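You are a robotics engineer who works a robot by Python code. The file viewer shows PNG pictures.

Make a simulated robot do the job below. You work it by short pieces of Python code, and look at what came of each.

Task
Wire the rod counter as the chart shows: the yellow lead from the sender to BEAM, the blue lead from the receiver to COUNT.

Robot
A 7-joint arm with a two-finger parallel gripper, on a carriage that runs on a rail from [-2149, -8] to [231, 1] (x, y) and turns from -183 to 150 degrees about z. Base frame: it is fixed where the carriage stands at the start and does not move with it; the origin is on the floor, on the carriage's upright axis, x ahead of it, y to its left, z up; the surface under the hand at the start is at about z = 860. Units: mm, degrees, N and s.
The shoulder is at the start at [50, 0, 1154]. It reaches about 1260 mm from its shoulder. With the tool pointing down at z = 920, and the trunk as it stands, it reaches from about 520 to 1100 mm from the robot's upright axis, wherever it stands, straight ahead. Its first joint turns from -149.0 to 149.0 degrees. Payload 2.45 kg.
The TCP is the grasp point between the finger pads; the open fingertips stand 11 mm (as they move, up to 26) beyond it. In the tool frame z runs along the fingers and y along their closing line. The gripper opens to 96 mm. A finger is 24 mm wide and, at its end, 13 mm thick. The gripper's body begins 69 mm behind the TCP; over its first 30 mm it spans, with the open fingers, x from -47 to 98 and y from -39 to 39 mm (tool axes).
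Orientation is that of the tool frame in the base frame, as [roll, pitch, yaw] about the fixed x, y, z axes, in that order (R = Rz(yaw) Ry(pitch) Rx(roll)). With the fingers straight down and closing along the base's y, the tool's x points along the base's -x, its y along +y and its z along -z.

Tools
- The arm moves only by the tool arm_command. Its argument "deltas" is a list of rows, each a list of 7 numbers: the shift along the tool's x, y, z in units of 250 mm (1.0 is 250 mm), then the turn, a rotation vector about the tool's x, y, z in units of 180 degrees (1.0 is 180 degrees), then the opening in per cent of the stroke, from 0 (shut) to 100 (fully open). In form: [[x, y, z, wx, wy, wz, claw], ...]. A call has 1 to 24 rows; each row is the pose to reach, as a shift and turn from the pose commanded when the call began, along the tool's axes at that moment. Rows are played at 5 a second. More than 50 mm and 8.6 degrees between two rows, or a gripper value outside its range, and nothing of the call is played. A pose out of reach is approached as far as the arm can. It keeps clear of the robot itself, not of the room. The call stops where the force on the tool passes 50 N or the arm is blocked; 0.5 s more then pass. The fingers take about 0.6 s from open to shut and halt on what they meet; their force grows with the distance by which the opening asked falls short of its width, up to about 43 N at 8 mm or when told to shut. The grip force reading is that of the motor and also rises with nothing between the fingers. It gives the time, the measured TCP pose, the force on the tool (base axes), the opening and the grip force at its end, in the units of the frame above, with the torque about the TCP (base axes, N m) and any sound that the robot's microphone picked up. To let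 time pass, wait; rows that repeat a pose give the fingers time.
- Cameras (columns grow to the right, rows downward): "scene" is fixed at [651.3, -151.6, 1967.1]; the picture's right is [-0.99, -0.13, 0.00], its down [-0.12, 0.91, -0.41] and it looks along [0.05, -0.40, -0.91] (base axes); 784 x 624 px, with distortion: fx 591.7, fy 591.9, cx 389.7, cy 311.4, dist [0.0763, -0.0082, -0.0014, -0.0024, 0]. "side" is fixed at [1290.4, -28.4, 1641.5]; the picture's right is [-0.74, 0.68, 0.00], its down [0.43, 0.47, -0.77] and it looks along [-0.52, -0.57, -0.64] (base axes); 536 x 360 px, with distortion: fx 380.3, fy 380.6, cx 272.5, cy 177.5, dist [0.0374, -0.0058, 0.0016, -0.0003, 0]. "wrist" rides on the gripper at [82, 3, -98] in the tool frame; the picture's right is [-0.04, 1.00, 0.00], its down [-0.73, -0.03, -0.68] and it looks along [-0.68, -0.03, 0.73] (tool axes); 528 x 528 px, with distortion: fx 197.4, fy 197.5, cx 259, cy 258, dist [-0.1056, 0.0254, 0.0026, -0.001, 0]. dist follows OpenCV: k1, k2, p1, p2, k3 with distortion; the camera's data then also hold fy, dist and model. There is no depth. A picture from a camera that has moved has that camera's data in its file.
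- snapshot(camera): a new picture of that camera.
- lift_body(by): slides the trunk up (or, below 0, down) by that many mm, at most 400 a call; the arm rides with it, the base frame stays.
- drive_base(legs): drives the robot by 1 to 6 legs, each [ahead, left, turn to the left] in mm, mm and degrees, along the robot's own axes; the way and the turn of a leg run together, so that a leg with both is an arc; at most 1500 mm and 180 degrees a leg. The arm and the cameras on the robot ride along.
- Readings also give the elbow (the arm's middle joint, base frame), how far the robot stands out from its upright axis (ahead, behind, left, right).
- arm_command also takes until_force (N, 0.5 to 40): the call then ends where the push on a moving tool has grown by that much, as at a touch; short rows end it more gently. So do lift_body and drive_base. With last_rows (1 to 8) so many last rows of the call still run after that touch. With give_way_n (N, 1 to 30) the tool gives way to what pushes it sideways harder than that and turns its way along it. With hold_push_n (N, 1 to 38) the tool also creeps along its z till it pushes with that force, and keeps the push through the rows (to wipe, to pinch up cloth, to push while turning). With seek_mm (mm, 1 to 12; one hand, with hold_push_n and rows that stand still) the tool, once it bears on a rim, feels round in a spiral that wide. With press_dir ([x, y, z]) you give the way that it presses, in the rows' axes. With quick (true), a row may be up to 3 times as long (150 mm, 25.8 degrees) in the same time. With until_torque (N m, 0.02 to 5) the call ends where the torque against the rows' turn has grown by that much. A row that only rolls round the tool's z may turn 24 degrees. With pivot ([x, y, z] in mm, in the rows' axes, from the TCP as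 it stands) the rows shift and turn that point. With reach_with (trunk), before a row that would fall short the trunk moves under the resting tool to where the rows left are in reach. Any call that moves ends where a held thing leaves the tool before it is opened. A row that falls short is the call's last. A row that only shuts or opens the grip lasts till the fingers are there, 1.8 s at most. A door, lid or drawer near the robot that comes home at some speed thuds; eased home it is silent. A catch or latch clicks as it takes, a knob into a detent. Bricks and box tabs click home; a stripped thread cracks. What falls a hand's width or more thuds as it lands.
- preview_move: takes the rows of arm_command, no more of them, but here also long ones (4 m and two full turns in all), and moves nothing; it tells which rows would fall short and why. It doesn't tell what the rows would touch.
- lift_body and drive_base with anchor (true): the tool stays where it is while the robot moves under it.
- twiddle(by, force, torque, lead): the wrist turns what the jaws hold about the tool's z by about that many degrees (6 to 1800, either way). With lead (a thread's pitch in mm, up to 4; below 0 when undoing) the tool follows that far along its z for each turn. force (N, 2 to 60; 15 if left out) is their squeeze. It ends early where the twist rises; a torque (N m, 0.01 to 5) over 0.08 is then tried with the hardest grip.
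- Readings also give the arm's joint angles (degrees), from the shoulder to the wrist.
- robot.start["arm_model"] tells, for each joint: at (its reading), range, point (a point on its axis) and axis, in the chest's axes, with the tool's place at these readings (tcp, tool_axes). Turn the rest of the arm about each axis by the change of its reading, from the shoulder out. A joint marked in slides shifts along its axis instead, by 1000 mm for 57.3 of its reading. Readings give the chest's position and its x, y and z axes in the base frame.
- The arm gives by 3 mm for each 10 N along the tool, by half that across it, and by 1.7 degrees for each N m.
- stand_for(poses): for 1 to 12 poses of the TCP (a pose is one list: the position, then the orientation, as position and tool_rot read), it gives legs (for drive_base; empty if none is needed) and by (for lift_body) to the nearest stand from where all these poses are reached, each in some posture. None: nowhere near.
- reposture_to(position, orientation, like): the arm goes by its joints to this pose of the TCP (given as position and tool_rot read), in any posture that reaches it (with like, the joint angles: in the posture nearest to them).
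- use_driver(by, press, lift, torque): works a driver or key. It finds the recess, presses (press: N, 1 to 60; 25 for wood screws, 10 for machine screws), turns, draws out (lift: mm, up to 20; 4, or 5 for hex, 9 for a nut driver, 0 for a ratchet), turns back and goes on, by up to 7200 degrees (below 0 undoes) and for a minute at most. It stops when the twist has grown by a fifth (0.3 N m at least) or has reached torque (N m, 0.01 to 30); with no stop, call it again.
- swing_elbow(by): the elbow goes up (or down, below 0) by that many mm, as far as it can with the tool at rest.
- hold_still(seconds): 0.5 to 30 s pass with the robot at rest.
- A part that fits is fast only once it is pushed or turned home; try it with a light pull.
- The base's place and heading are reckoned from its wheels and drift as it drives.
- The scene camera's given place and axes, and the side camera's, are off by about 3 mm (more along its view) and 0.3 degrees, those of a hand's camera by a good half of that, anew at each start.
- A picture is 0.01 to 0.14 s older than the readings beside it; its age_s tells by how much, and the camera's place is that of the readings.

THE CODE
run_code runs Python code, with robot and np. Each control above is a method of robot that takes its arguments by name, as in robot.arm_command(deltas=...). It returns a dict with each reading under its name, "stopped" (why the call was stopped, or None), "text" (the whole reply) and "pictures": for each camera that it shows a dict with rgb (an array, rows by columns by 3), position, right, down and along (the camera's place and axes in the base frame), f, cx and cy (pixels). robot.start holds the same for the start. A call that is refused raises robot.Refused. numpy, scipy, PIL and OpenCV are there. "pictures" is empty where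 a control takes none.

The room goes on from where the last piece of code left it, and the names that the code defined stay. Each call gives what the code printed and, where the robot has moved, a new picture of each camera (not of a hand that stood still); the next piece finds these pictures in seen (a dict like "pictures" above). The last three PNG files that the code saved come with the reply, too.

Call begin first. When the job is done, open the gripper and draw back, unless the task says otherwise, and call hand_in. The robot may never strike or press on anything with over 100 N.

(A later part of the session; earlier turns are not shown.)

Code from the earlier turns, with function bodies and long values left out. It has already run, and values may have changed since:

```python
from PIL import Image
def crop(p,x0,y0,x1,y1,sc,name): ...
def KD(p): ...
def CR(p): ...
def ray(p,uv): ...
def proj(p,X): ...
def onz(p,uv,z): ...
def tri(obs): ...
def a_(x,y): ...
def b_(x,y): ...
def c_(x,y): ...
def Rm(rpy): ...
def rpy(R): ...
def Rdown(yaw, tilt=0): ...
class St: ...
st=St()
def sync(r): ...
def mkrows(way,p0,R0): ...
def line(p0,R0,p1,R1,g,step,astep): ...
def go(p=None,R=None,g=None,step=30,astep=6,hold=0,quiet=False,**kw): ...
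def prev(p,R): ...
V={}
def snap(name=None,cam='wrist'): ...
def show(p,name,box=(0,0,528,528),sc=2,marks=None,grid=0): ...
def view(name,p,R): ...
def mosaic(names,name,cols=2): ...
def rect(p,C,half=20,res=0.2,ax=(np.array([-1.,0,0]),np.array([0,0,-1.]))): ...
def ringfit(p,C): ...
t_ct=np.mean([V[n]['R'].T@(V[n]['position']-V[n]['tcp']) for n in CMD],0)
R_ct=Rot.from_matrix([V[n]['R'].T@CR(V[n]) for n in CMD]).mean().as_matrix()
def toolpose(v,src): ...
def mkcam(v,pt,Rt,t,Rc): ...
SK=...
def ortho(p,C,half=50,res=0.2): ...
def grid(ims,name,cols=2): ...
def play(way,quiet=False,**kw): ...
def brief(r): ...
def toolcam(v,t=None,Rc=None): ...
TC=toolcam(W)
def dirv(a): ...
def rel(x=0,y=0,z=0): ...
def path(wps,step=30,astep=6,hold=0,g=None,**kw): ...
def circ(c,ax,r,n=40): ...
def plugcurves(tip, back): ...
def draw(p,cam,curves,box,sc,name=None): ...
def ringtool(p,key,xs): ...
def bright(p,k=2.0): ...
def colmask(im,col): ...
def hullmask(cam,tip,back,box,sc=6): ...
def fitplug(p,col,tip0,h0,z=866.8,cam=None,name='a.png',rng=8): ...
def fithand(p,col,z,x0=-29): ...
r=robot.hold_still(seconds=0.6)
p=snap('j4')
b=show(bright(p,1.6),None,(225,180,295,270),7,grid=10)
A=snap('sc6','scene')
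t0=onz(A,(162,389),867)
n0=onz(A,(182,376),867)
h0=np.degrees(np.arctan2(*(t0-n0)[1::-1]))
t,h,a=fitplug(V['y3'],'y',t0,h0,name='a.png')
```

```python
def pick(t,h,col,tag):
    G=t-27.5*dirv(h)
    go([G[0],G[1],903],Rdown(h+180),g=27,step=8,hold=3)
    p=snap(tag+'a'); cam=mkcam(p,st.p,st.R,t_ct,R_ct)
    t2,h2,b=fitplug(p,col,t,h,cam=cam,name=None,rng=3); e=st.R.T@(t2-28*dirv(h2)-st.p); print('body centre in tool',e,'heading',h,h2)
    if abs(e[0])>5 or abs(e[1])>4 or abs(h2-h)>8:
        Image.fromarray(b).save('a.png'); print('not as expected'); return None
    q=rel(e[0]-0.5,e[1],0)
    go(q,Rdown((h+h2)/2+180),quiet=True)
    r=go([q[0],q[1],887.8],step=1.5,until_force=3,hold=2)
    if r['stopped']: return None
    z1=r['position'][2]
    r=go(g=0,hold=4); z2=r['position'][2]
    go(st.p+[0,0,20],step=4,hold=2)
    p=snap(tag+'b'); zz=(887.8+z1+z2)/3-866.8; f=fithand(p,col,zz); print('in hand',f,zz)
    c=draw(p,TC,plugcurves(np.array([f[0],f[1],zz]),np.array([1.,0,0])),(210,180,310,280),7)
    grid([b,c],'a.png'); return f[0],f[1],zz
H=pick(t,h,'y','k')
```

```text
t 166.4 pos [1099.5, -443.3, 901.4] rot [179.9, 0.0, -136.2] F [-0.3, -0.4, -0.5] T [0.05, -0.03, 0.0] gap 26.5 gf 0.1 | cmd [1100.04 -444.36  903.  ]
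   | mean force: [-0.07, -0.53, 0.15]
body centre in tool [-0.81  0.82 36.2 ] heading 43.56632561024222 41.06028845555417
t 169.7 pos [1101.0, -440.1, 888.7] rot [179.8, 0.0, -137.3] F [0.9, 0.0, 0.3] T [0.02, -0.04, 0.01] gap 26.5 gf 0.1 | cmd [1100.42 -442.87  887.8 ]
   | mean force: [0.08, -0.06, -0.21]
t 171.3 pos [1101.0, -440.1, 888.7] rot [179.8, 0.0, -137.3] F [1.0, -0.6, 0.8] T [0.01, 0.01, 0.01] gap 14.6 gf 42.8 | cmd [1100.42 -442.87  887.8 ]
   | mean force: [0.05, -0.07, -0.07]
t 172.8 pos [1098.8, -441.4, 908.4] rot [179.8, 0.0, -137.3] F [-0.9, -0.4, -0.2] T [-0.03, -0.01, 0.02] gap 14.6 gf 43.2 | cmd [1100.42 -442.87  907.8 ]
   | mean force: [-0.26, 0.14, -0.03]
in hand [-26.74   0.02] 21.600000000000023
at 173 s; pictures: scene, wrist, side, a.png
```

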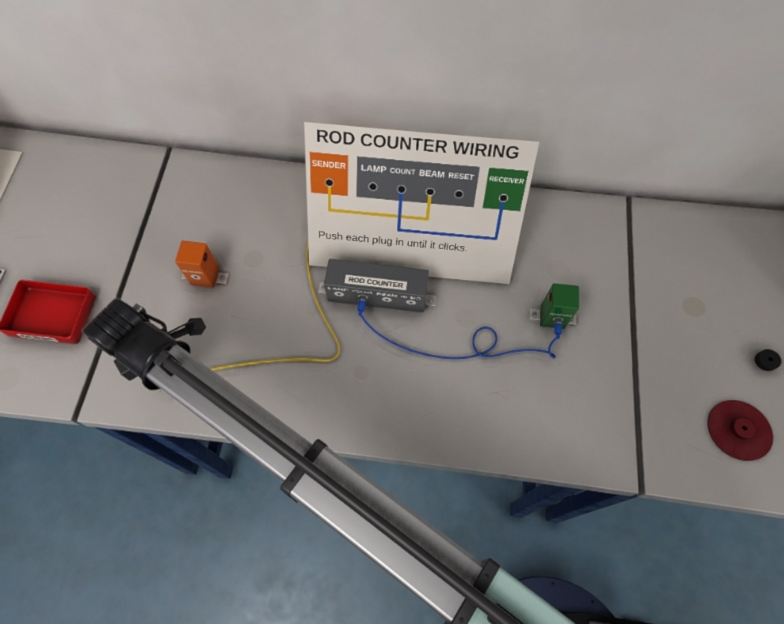

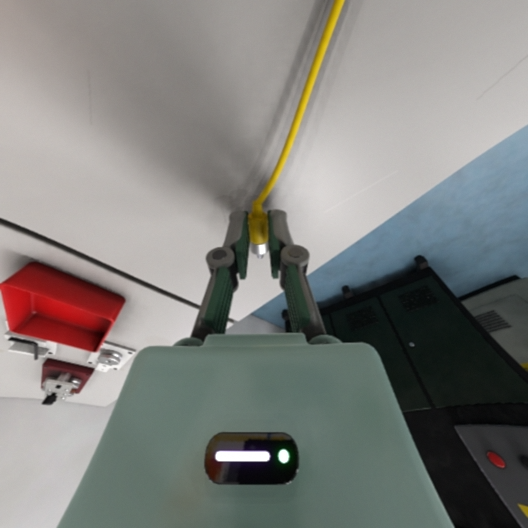

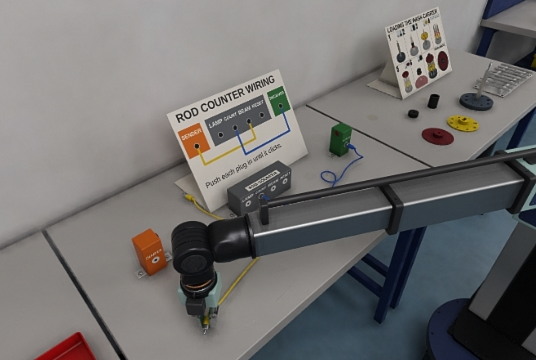

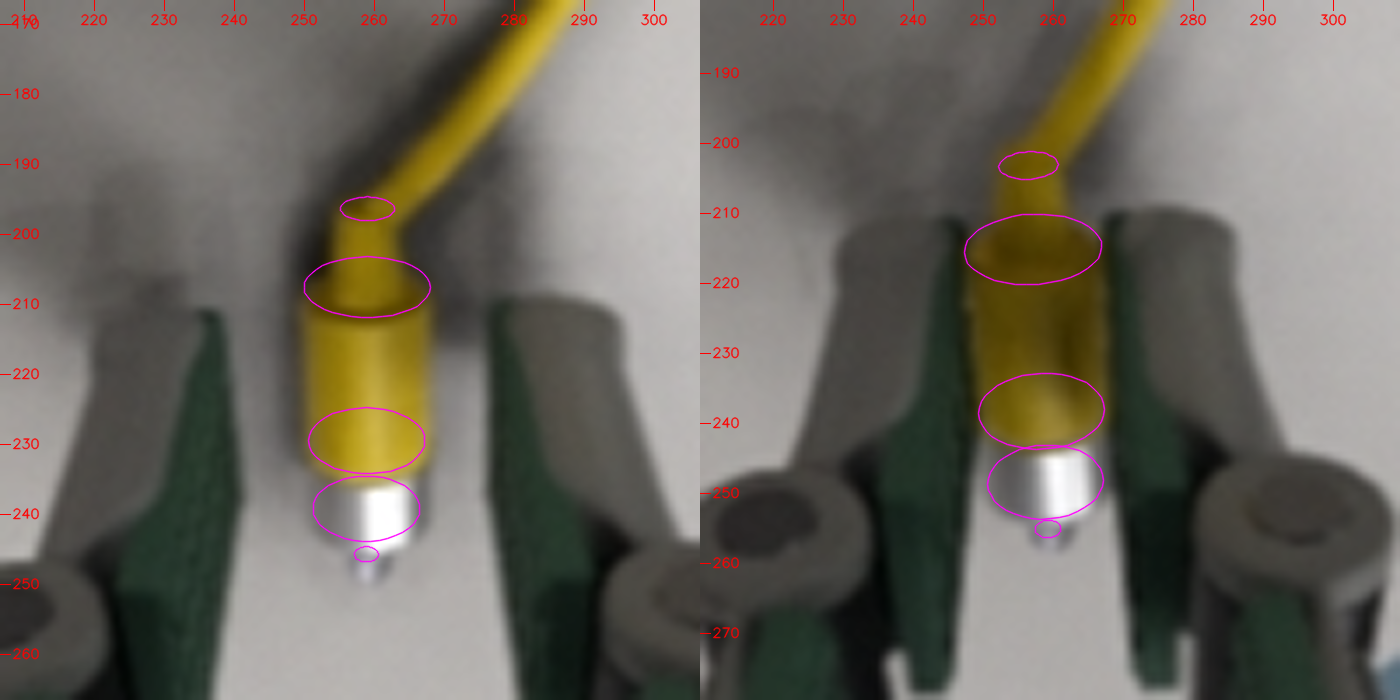

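```python
path([([1110,-470,926],Rdown(195)),([1112,-550,926],Rdown(120)),([1104,-598,926],Rdown(90.1))],step=12,astep=5,hold=3)
def aim(key,col,zz,tag):
    p=snap(tag); print('plug',fithand(p,col,zz))
    X,uv,rad,e,im=ringfit(p,SK[key]); print(X,uv,rad,e)
    o,d=ray(TC,uv); xs=SK[key][1]-(st.last['position'][1]+st.p[1])/2; q=o+d*(xs-o[0])/d[0]; print('ring in tool',q)
    show(p,'a.png',(200,180,320,320),7,grid=10,marks=[uv]); return q
q=aim('sender','y',21.3,'k1')
```

```text
t 179.4 pos [1104.1, -597.1, 925.3] rot [179.8, -0.2, 90.0] F [0.1, 0.5, -0.4] T [-0.01, -0.02, 0.02] gap 14.6 gf 42.2 | cmd [1104. -598.  926.]
   | mean force: [0.04, -0.33, -0.01]
plug [-26.34  -0.06]
[1105.4  -647.    903.26] [259.87 273.13] 9.752684809374879 0.14302900543241118
ring in tool [-49.45  -0.32  23.31]
at 179 s; pictures: scene, wrist, side, a.png
```

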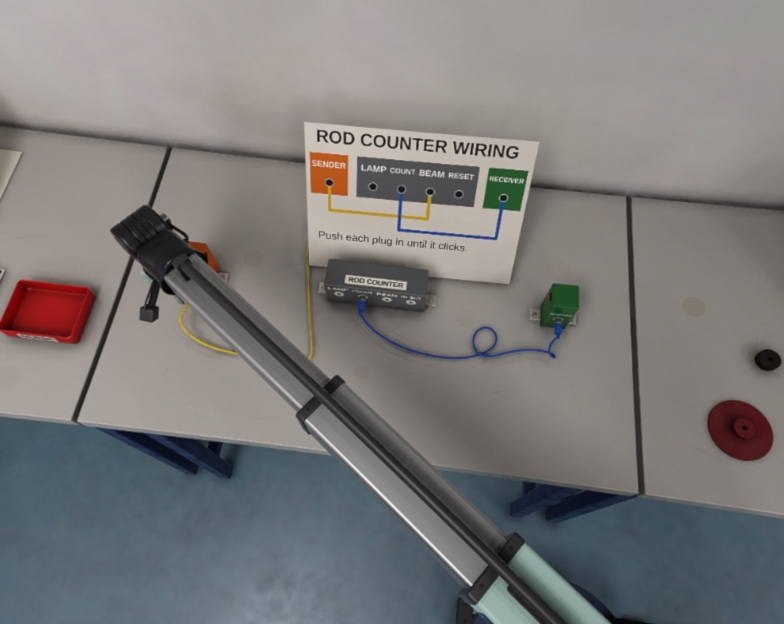

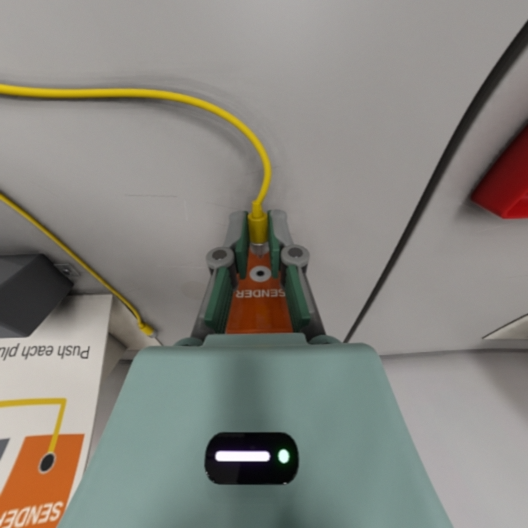

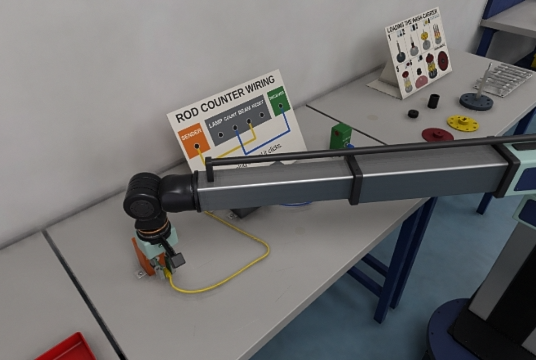

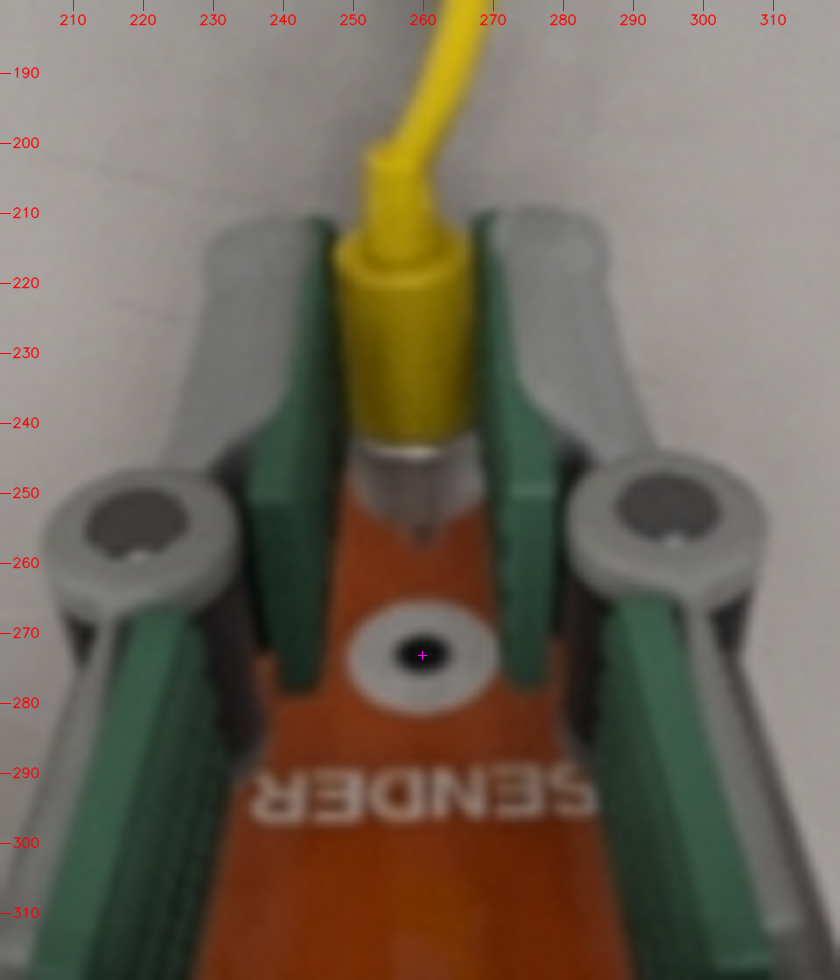

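```python
go([1103.7,-613,924.9],step=4,hold=3)
p=snap('k2'); xs=SK['sender'][1]-st.p[1]; print(xs,proj(TC,[[xs,0,21.3]]))
show(bright(p,1.5),'a.png',(230,220,290,290),12,grid=10,marks=proj(TC,[[x,0,21.3] for x in (-27,xs)]))
```

```text
t 180.9 pos [1105.0, -611.6, 925.8] rot [179.8, -0.2, 90.1] F [1.1, -0.4, -0.5] T [0.01, 0.0, 0.0] gap 14.6 gf 43.1 | cmd [1103.7 -613.   924.9]
   | mean force: [-0.21, 0.01, -0.31]
-34.0 [[259.57 262.34]]
at 181 s; pictures: scene, wrist, side, a.png
```

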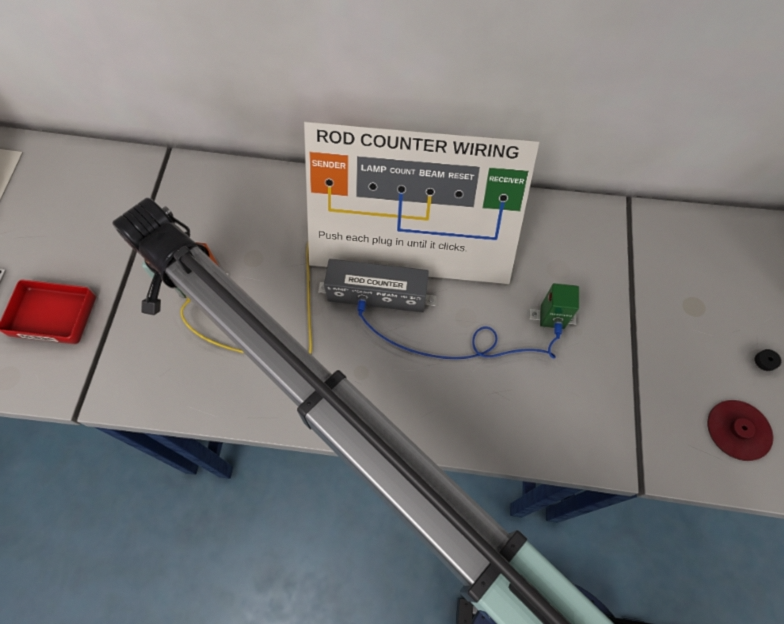

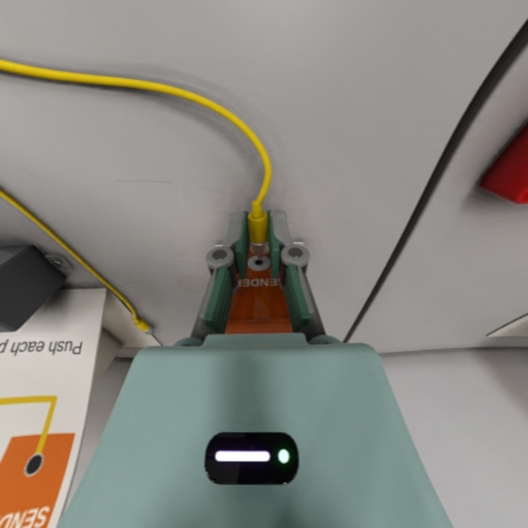

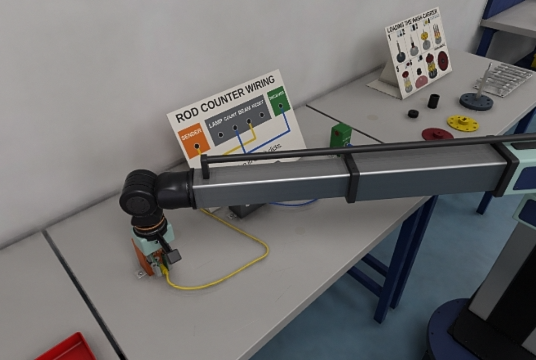

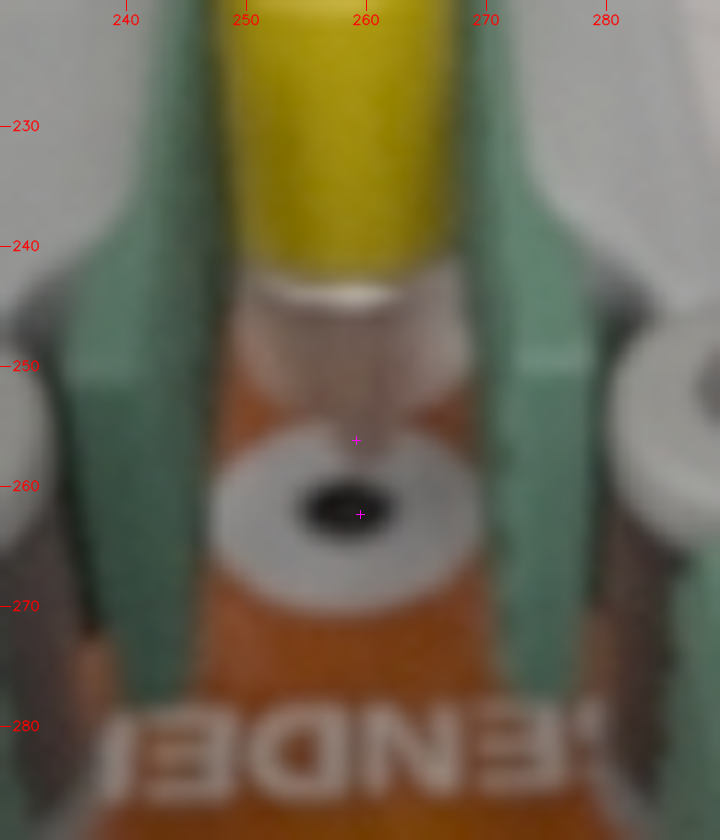

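```python
go([1102.3,-615.5,924.6],step=1,hold=3)
p=snap('k3'); a=show(bright(p,1.5),None,(230,220,290,290),9,grid=10)
r=go([1102.3,-629.8,924.6],step=0.6,until_force=14)
r=robot.hold_still(seconds=0.6);brief(r);st.last=r
p=snap('k4'); b=show(bright(p,1.5),None,(230,220,290,290),9,grid=10); grid([a,b],'a.png')
```

```text
t 182.2 pos [1103.5, -615.2, 925.4] rot [179.8, -0.2, 90.1] F [0.0, 0.0, -0.7] T [0.0, 0.01, -0.02] gap 14.6 gf 43.1 | cmd [1102.3 -615.5  924.6]
   | mean force: [-0.04, -0.17, -0.24]
t 187.5 pos [1103.2, -622.8, 927.0] rot [180.0, -0.6, 90.4] F [2.1, 11.4, 1.5] T [0.19, -0.01, 0.01] gap 14.6 gf 42.6 | cmd [1102.3 -629.8  924.6]
t 188.1 pos [1103.2, -622.9, 927.1] rot [-179.9, -0.6, 90.5] F [1.4, 10.9, 1.2] T [0.22, -0.06, 0.11] gap 14.6 gf 42.9 | cmd [1102.3 -629.8  924.6]
   | mean force: [1.52, 11.73, 1.89]
at 188 s; pictures: scene, wrist, side, a.png
```

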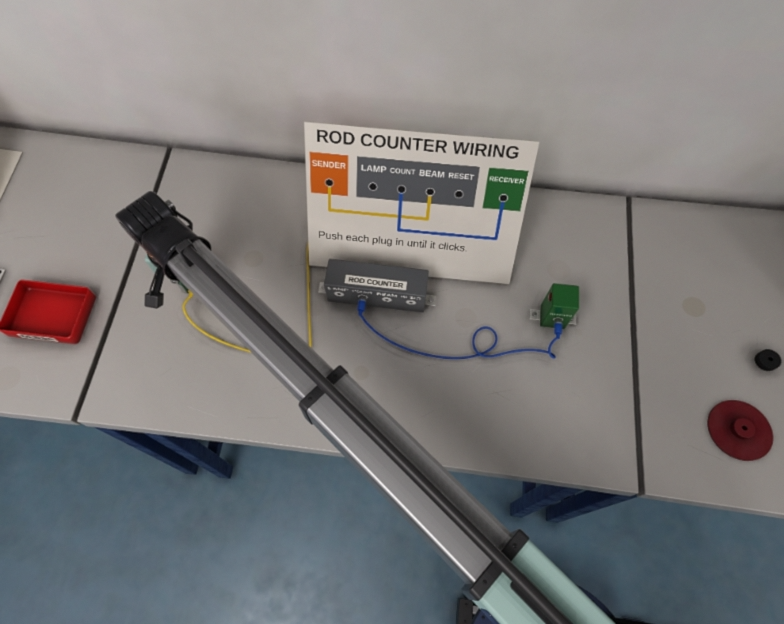

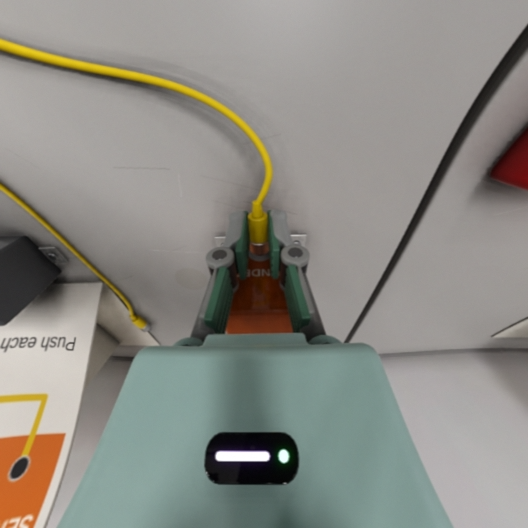

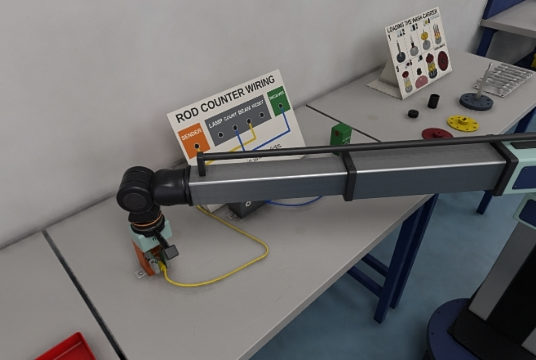

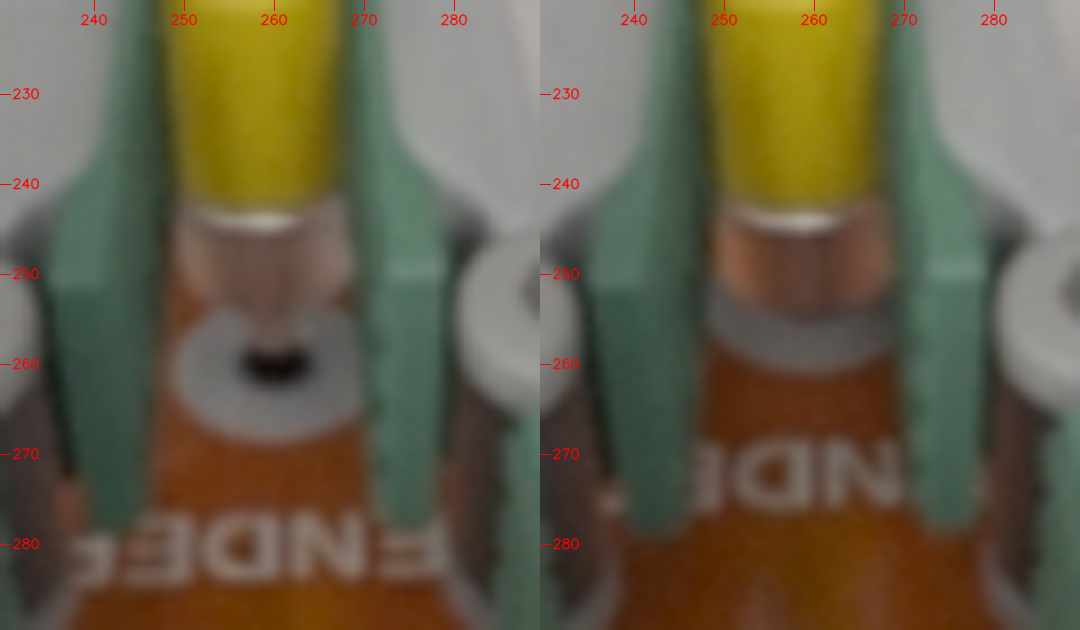

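```python
r=go([1102.9,-629.8,925.8],step=0.6,hold=3)
r=go([1102.9,-634.5,925.8],step=0.4,until_force=10)
r=robot.hold_still(seconds=0.6);brief(r);st.last=r
p=snap('k5'); show(bright(p,1.5),'a.png',(230,220,290,290),9,grid=10)
```

```text
t 189.3 pos [1103.3, -623.1, 927.1] rot [-179.9, -0.9, 90.4] F [0.2, 11.8, -0.1] T [0.22, -0.02, 0.04] gap 14.6 gf 43.2 | cmd [1102.9 -629.8  925.8]
   | mean force: [0.28, 11.86, -0.37]
t 191.9 pos [1104.0, -627.3, 925.9] rot [-179.9, -1.0, 90.4] F [-0.2, 11.4, -2.7] T [0.31, 0.0, -0.05] gap 14.6 gf 42.8 | cmd [1102.9 -634.5  925.8]
   | heard: snap
t 192.5 pos [1104.0, -627.3, 925.9] rot [-179.9, -1.0, 90.4] F [-0.3, 11.3, -3.0] T [0.29, 0.0, -0.02] gap 14.6 gf 43.2 | cmd [1102.9 -634.5  925.8]
   | mean force: [-0.02, 11.45, -2.24]
at 193 s; pictures: scene, wrist, side, a.png
```

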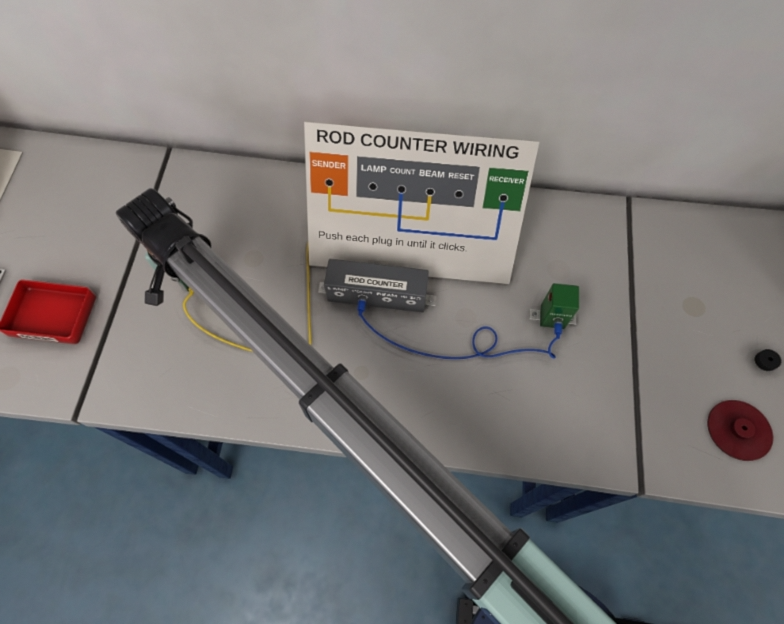

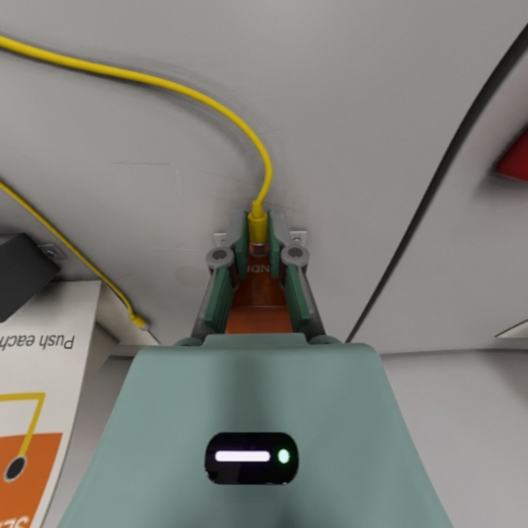

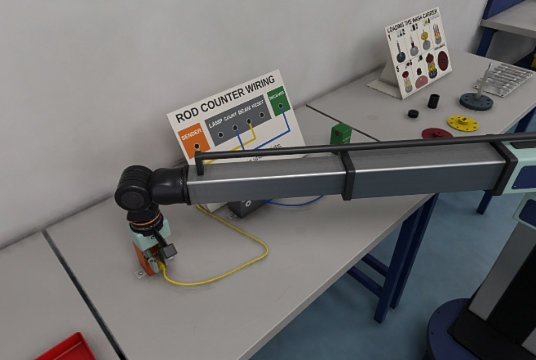

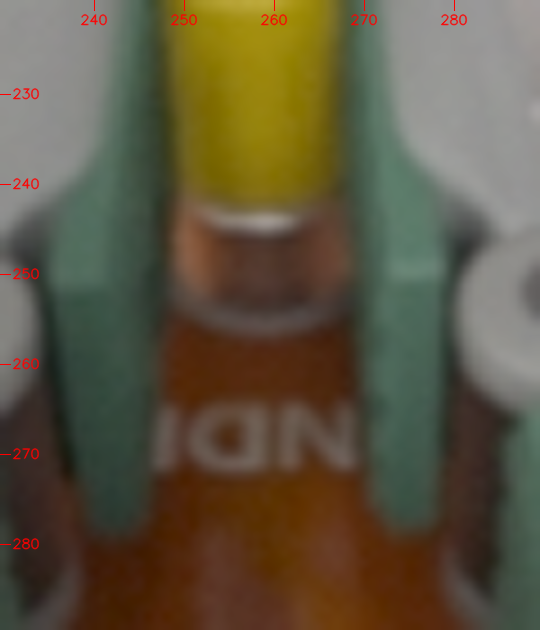

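```python
go([1102.9,-628.5,925.0],step=1,hold=3)
go([1102.9,-626.3,925.0],step=0.5,hold=4)
go([1102.9,-630.5,925.0],step=1,hold=3)
go([1102.9,-628.5,925.0],step=1,hold=1,quiet=True)
go(g=32,hold=3)
go(st.p+[0,0,30],step=6,hold=1,quiet=True)
go(st.p+[0,20,30],step=10,hold=2)
p=snap('k6'); show(bright(p,1.4),'a.png',(225,180,295,270),7,grid=10)
go([1020,-580,990],quiet=True)
view('y4',[950,-640,960],Rdown(80))
show(V['y4'],'b.png')
```

```text
t 194.6 pos [1104.0, -627.1, 925.7] rot [-179.8, -0.3, 90.1] F [0.0, 3.3, 0.9] T [0.08, 0.01, -0.07] gap 14.6 gf 42.6 | cmd [1102.9 -628.5  925. ]
   | mean force: [-0.08, 3.76, 1.64]
t 196.5 pos [1104.1, -626.9, 925.5] rot [-179.8, -0.1, 90.1] F [-2.0, -2.3, 1.0] T [-0.06, 0.05, -0.03] gap 14.6 gf 42.8 | cmd [1102.9 -626.3  925. ]
   | mean force: [-1.3, -2.12, 2.04]
t 198.2 pos [1104.1, -627.1, 925.7] rot [-179.7, -0.5, 90.1] F [-3.6, 6.4, -0.2] T [0.11, 0.06, -0.07] gap 14.6 gf 42.2 | cmd [1102.9 -630.5  925. ]
   | mean force: [-3.23, 5.59, 0.09]
t 200.3 pos [1104.4, -627.7, 925.6] rot [-179.7, 0.1, 90.1] F [-0.2, 0.7, 0.9] T [0.05, 0.02, 0.01] gap 30.4 gf 0.0 | cmd [1102.9 -628.5  925. ]
   | mean force: [-0.51, 0.67, 0.06]
t 203.0 pos [1106.4, -606.8, 984.7] rot [-179.7, 0.2, 90.1] F [-1.0, 0.4, 0.1] T [-0.02, -0.01, 0.0] gap 30.4 gf 0.2 | cmd [1102.9 -608.5  985. ]
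   | mean force: [-0.03, 0.41, 0.12]
y4 [951.4, -641.4, 960.1] [-179.9, 0.0, 80.1]
at 206 s; pictures: scene, wrist, side, a.png, b.png
```

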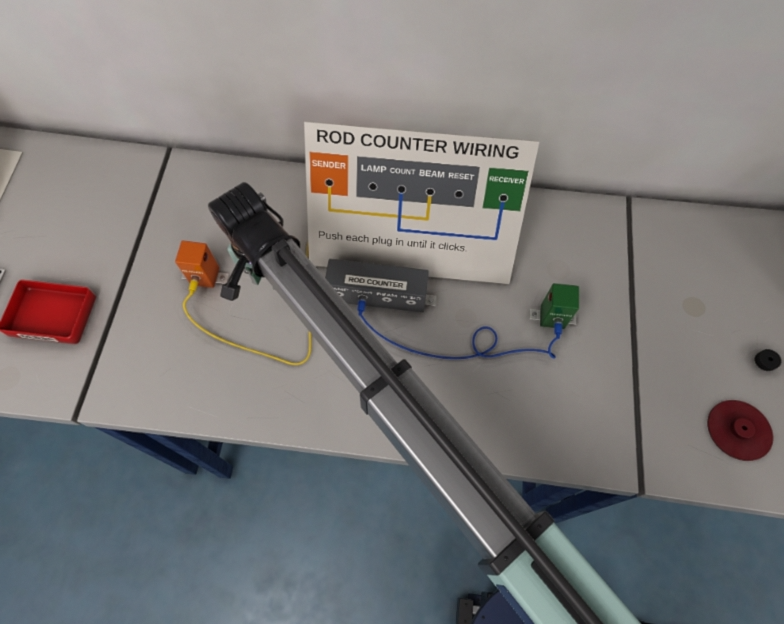

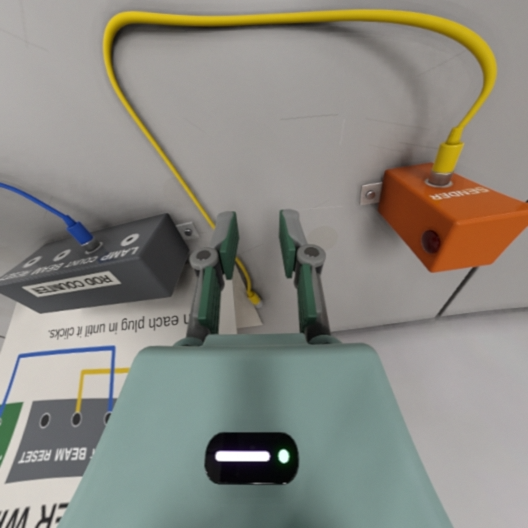

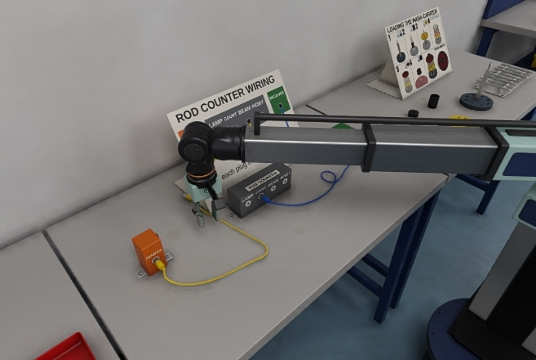

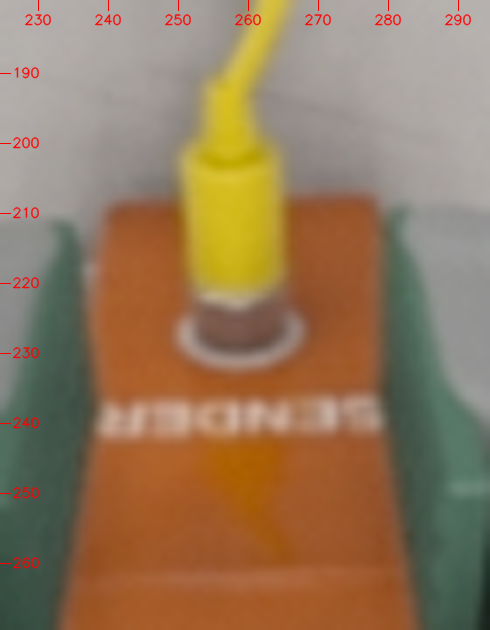

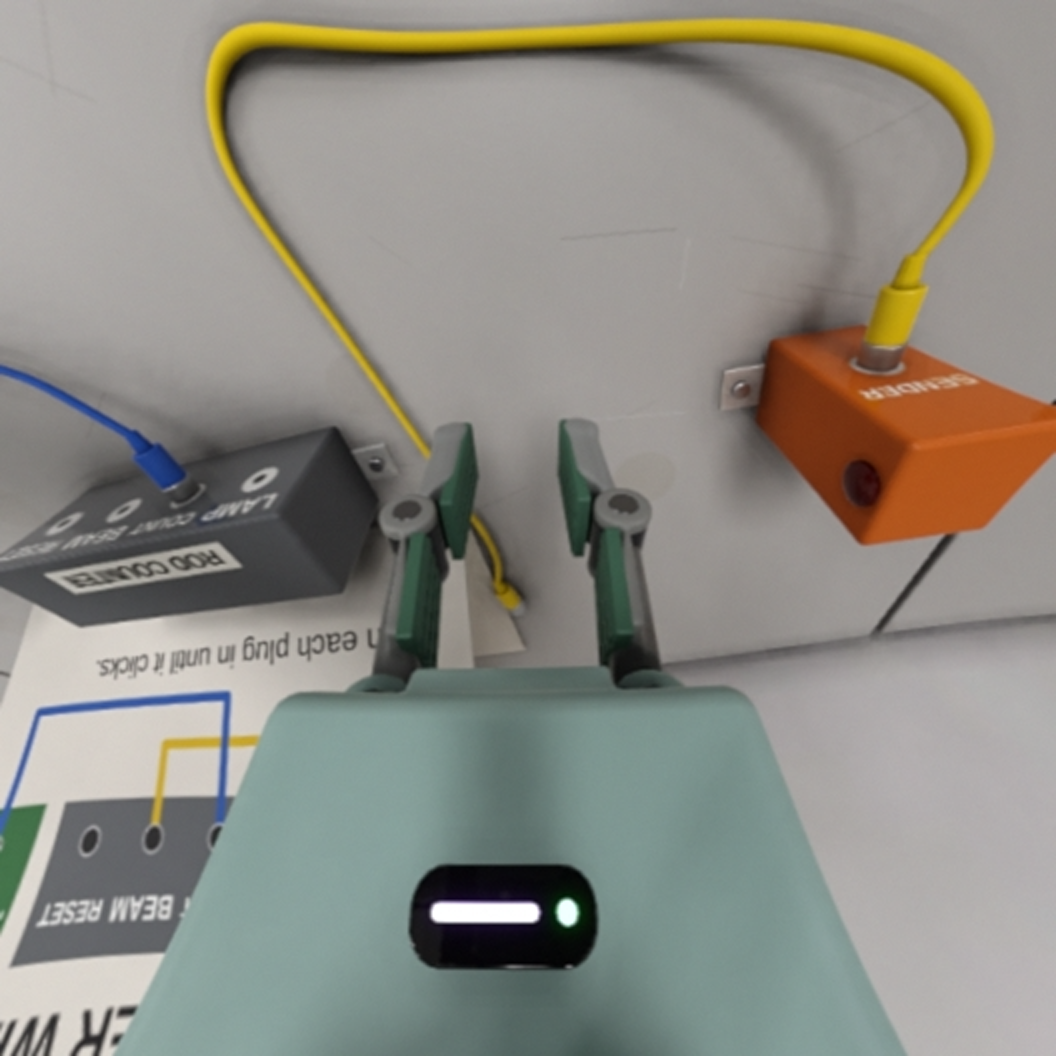

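```python
go([900,-560,960],Rdown(95),quiet=True)
go([872,-540,905],Rdown(98),g=18,step=10,hold=3)
p=snap('l0'); cam=mkcam(p,st.p,st.R,t_ct,R_ct)
m=colmask(p['rgb'],'y')
for v in range(150,275,12):
    row=m[v,235:285]; 
    if row.sum()>1.5:
        u=235+(row*np.arange(len(row))).sum()/row.sum(); X=onz(cam,(u,v),862.3); print(v,round(u,1),round(row.sum(),1),X,st.R.T@(X-st.p))
show(p,'a.png',(190,130,330,290),6,grid=10)
```

```text
t 209.2 pos [873.0, -540.4, 906.7] rot [179.8, -0.3, 98.3] F [-0.3, -0.3, 0.1] T [0.01, -0.02, -0.01] gap 16.9 gf 0.0 | cmd [ 872. -540.  905.]
   | mean force: [-0.01, -0.21, -0.3]
174 266.0 24.8 [ 874.65 -507.3   862.3 ] [32.01  7.18 42.7 ]
186 245.2 7.3 [ 860.5  -517.66  862.3 ] [23.73 -8.28 42.7 ]
198 240.9 6.2 [ 857.79 -527.55  862.3 ] [ 14.31 -12.34  42.7 ]
210 240.8 3.0 [ 858.07 -537.93  862.3 ] [  3.98 -13.51  42.7 ]
246 247.4 4.2 [ 865.62 -574.54  862.3 ] [-33.32 -11.13  42.7 ]
258 249.5 4.7 [ 868.58 -589.36  862.3 ] [-48.41 -10.26  42.7 ]
270 251.9 4.3 [ 872.07 -605.91  862.3 ] [-65.28  -9.1   42.7 ]
at 209 s; pictures: scene, wrist, side, a.png
```

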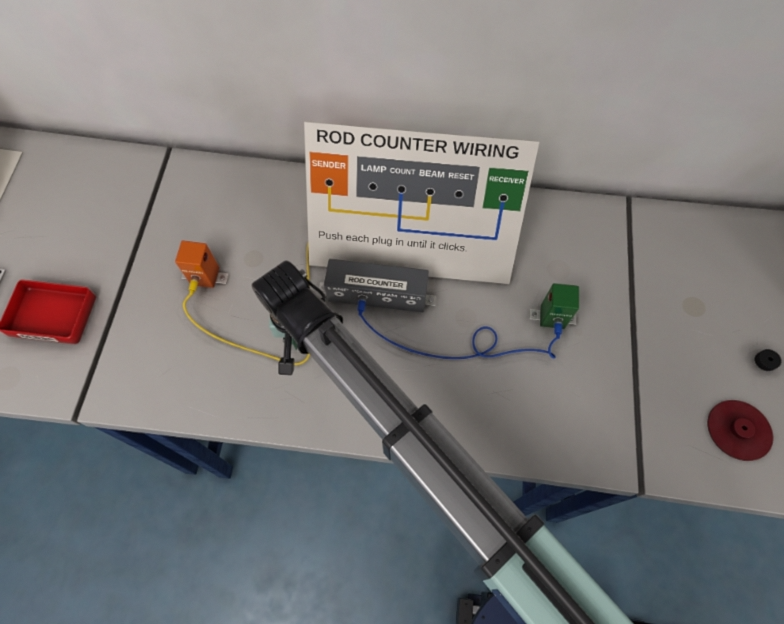

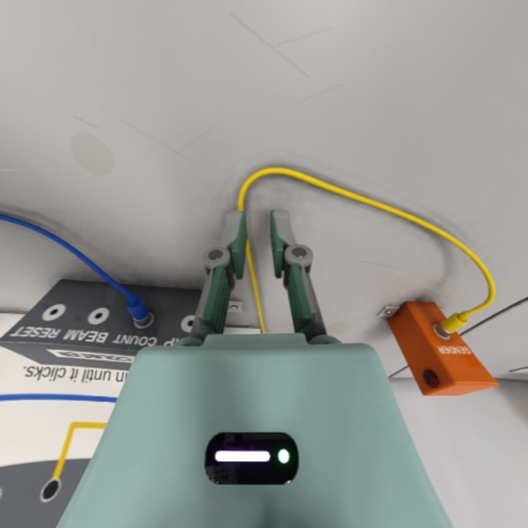

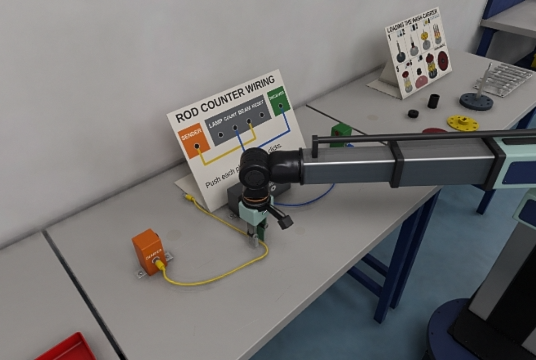

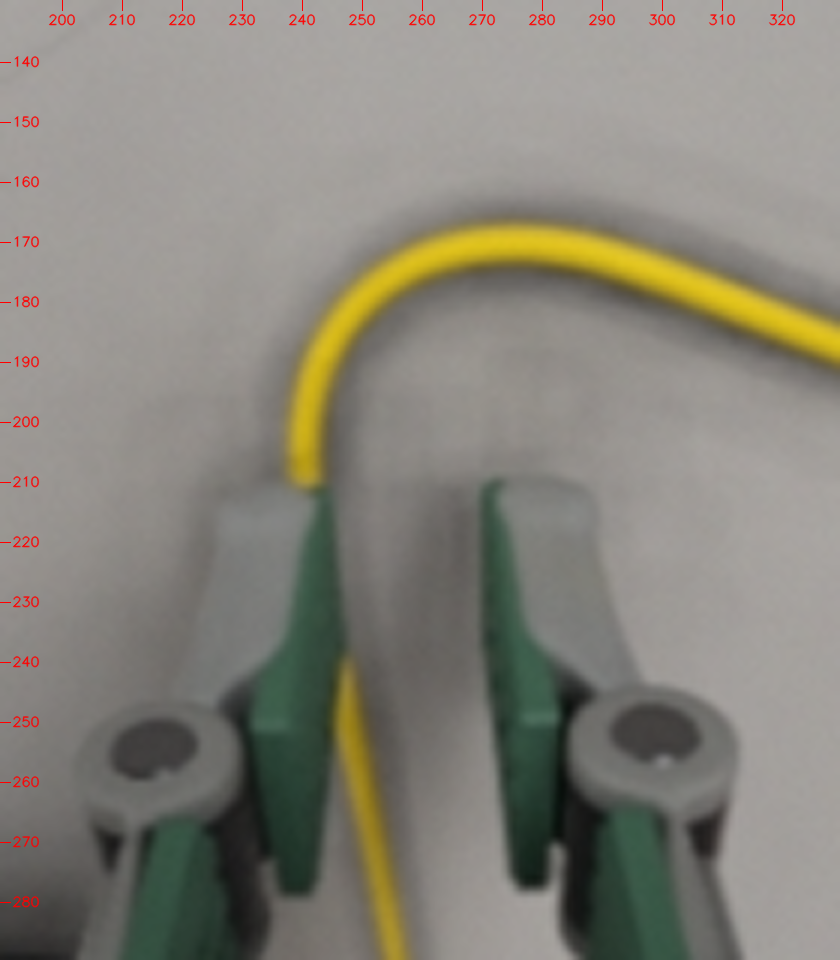

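```python
go([859.8,-548,900],Rdown(100),step=6,hold=2)
p=snap('l1'); a=show(p,None,(215,170,305,280),6,grid=10)
r=go([859.8,-548,884],step=1,until_force=2.5)
go(st.p+[0,0,1.0],hold=1)
p=snap('l2'); b=show(p,None,(215,170,305,280),6,grid=10)
grid([a,b],'a.png')
```

```text
t 210.3 pos [860.3, -546.7, 902.6] rot [179.9, -0.1, 99.9] F [0.1, 0.2, -0.3] T [0.02, 0.0, 0.02] gap 16.9 gf 0.0 | cmd [ 859.8 -548.   900. ]
   | mean force: [0.01, 0.45, -0.05]
t 214.2 pos [859.7, -547.5, 886.4] rot [180.0, -0.1, 99.9] F [-0.1, 0.6, -0.4] T [-0.03, 0.01, -0.01] gap 16.9 gf 0.0 | cmd [ 859.8 -548.   886.4]
   | stopped in row 16: the force on the tool changed by as much as was asked; the commanded pose now lies on the row's line, as far along as the tool got
t 214.8 pos [860.1, -546.2, 887.4] rot [179.9, -0.1, 99.9] F [-0.4, -0.2, 0.3] T [0.01, -0.01, -0.01] gap 16.9 gf 0.0 | cmd [ 859.8 -548.   887.4]
at 215 s; pictures: scene, wrist, side, a.png
```

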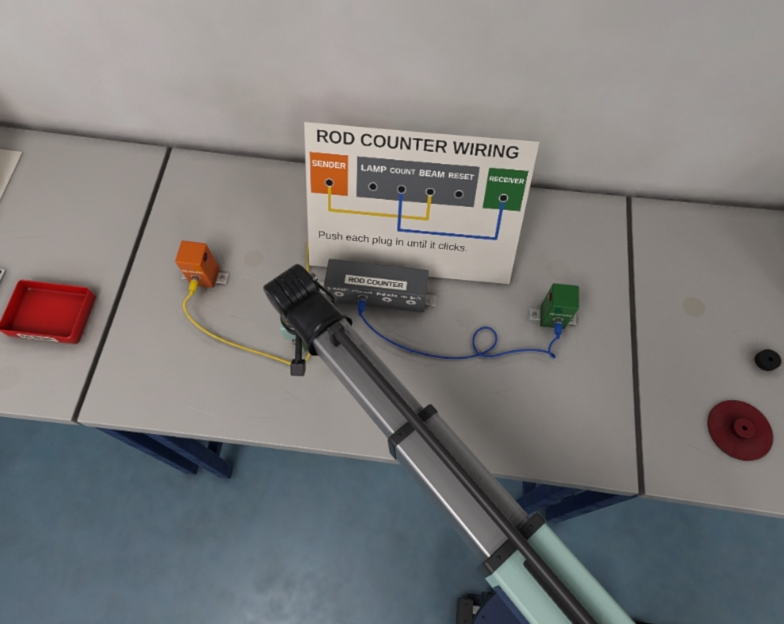

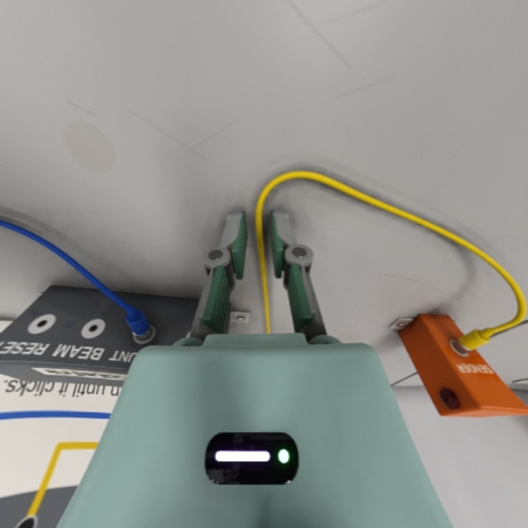

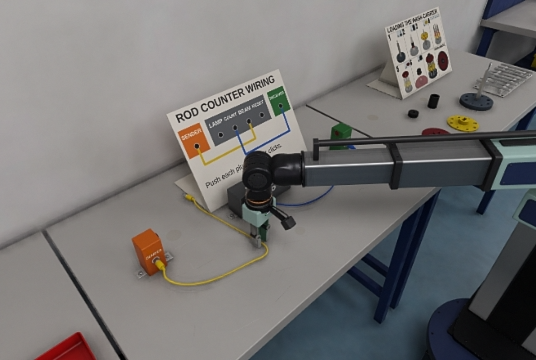

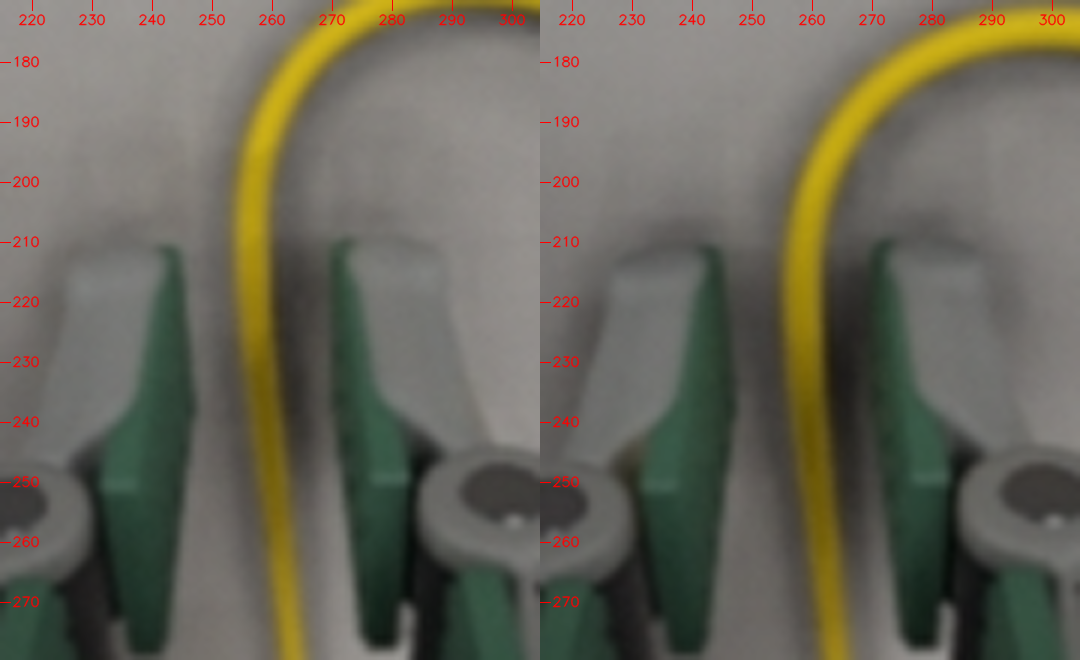

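```python
go(st.p+[0,0,-0.4],g=10,hold=2,quiet=True)
go(g=3,hold=4)
p=snap('l3'); a=show(p,None,(215,170,305,280),6,grid=10)
go(st.p+[0,0,8],step=2,hold=1)
r=go([885,-490,897],Rdown(92),step=5,until_force=3)
p=snap('l4'); b=show(p,None,(215,170,305,280),6,grid=10)
grid([a,b],'a.png')
```

```text
t 217.6 pos [858.9, -546.2, 886.2] rot [179.9, -0.1, 100.5] F [-0.2, 0.7, 0.3] T [0.02, 0.0, 0.01] gap 4.6 gf 7.6 | cmd [ 859.8 -548.   887. ]
   | mean force: [0.03, 0.05, 0.31]
t 218.9 pos [860.4, -547.3, 894.4] rot [179.9, -0.1, 100.5] F [0.0, -0.7, 1.5] T [0.03, 0.02, -0.01] gap 4.6 gf 6.3 | cmd [ 859.8 -548.   895. ]
t 222.1 pos [884.8, -488.2, 896.4] rot [-179.9, 0.1, 92.2] F [-0.1, -0.3, 0.1] T [0.0, 0.01, -0.02] gap 3.8 gf 5.8 | cmd [ 885. -490.  897.]
at 222 s; pictures: scene, wrist, side, a.png
```

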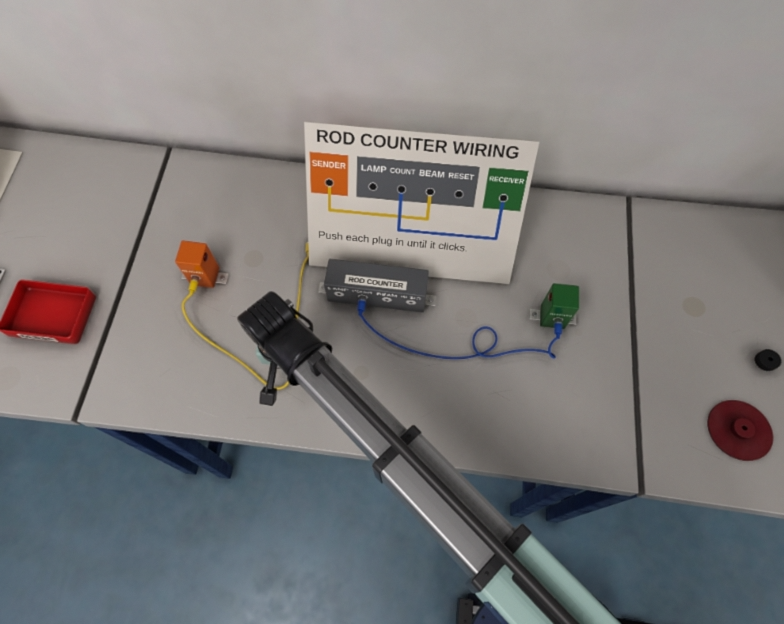

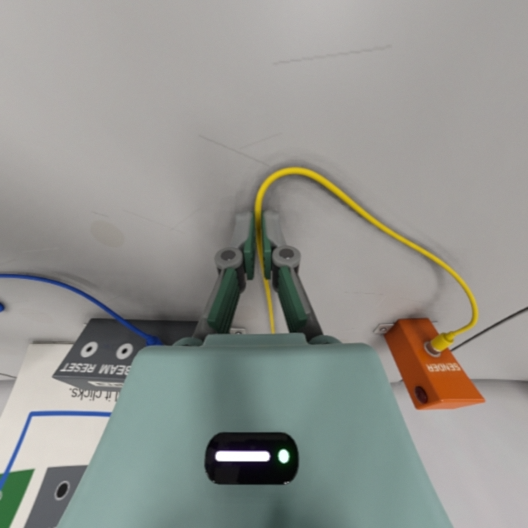

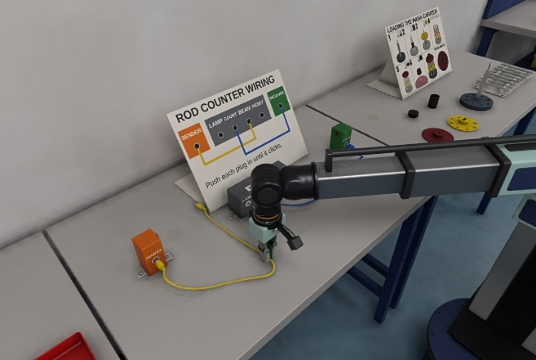

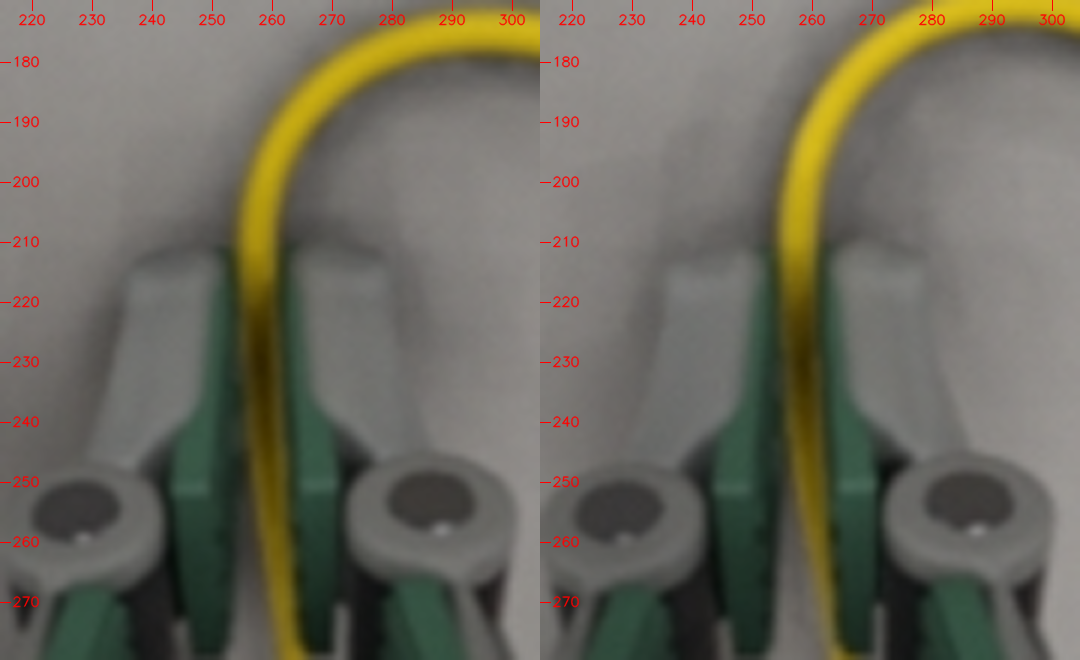

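```python
r=go([940,-440,895],Rdown(84),step=5,until_force=3)
if not r['stopped']: r=go([968,-402,893],Rdown(80),step=5,until_force=3)
A=snap('sc7','scene'); show(A,'a.png',(150,230,400,440),4,grid=20)
```

```text
t 225.5 pos [939.7, -438.7, 894.8] rot [179.8, 0.0, 84.2] F [-0.3, 0.1, 0.4] T [-0.01, 0.01, -0.01] gap 3.8 gf 5.9 | cmd [ 940. -440.  895.]
t 228.1 pos [968.1, -402.2, 894.1] rot [180.0, -0.3, 80.3] F [-0.2, -0.2, 0.3] T [-0.02, -0.02, -0.01] gap 3.8 gf 5.3 | cmd [ 968. -402.  893.]
at 228 s; pictures: scene, wrist, side, a.png
```

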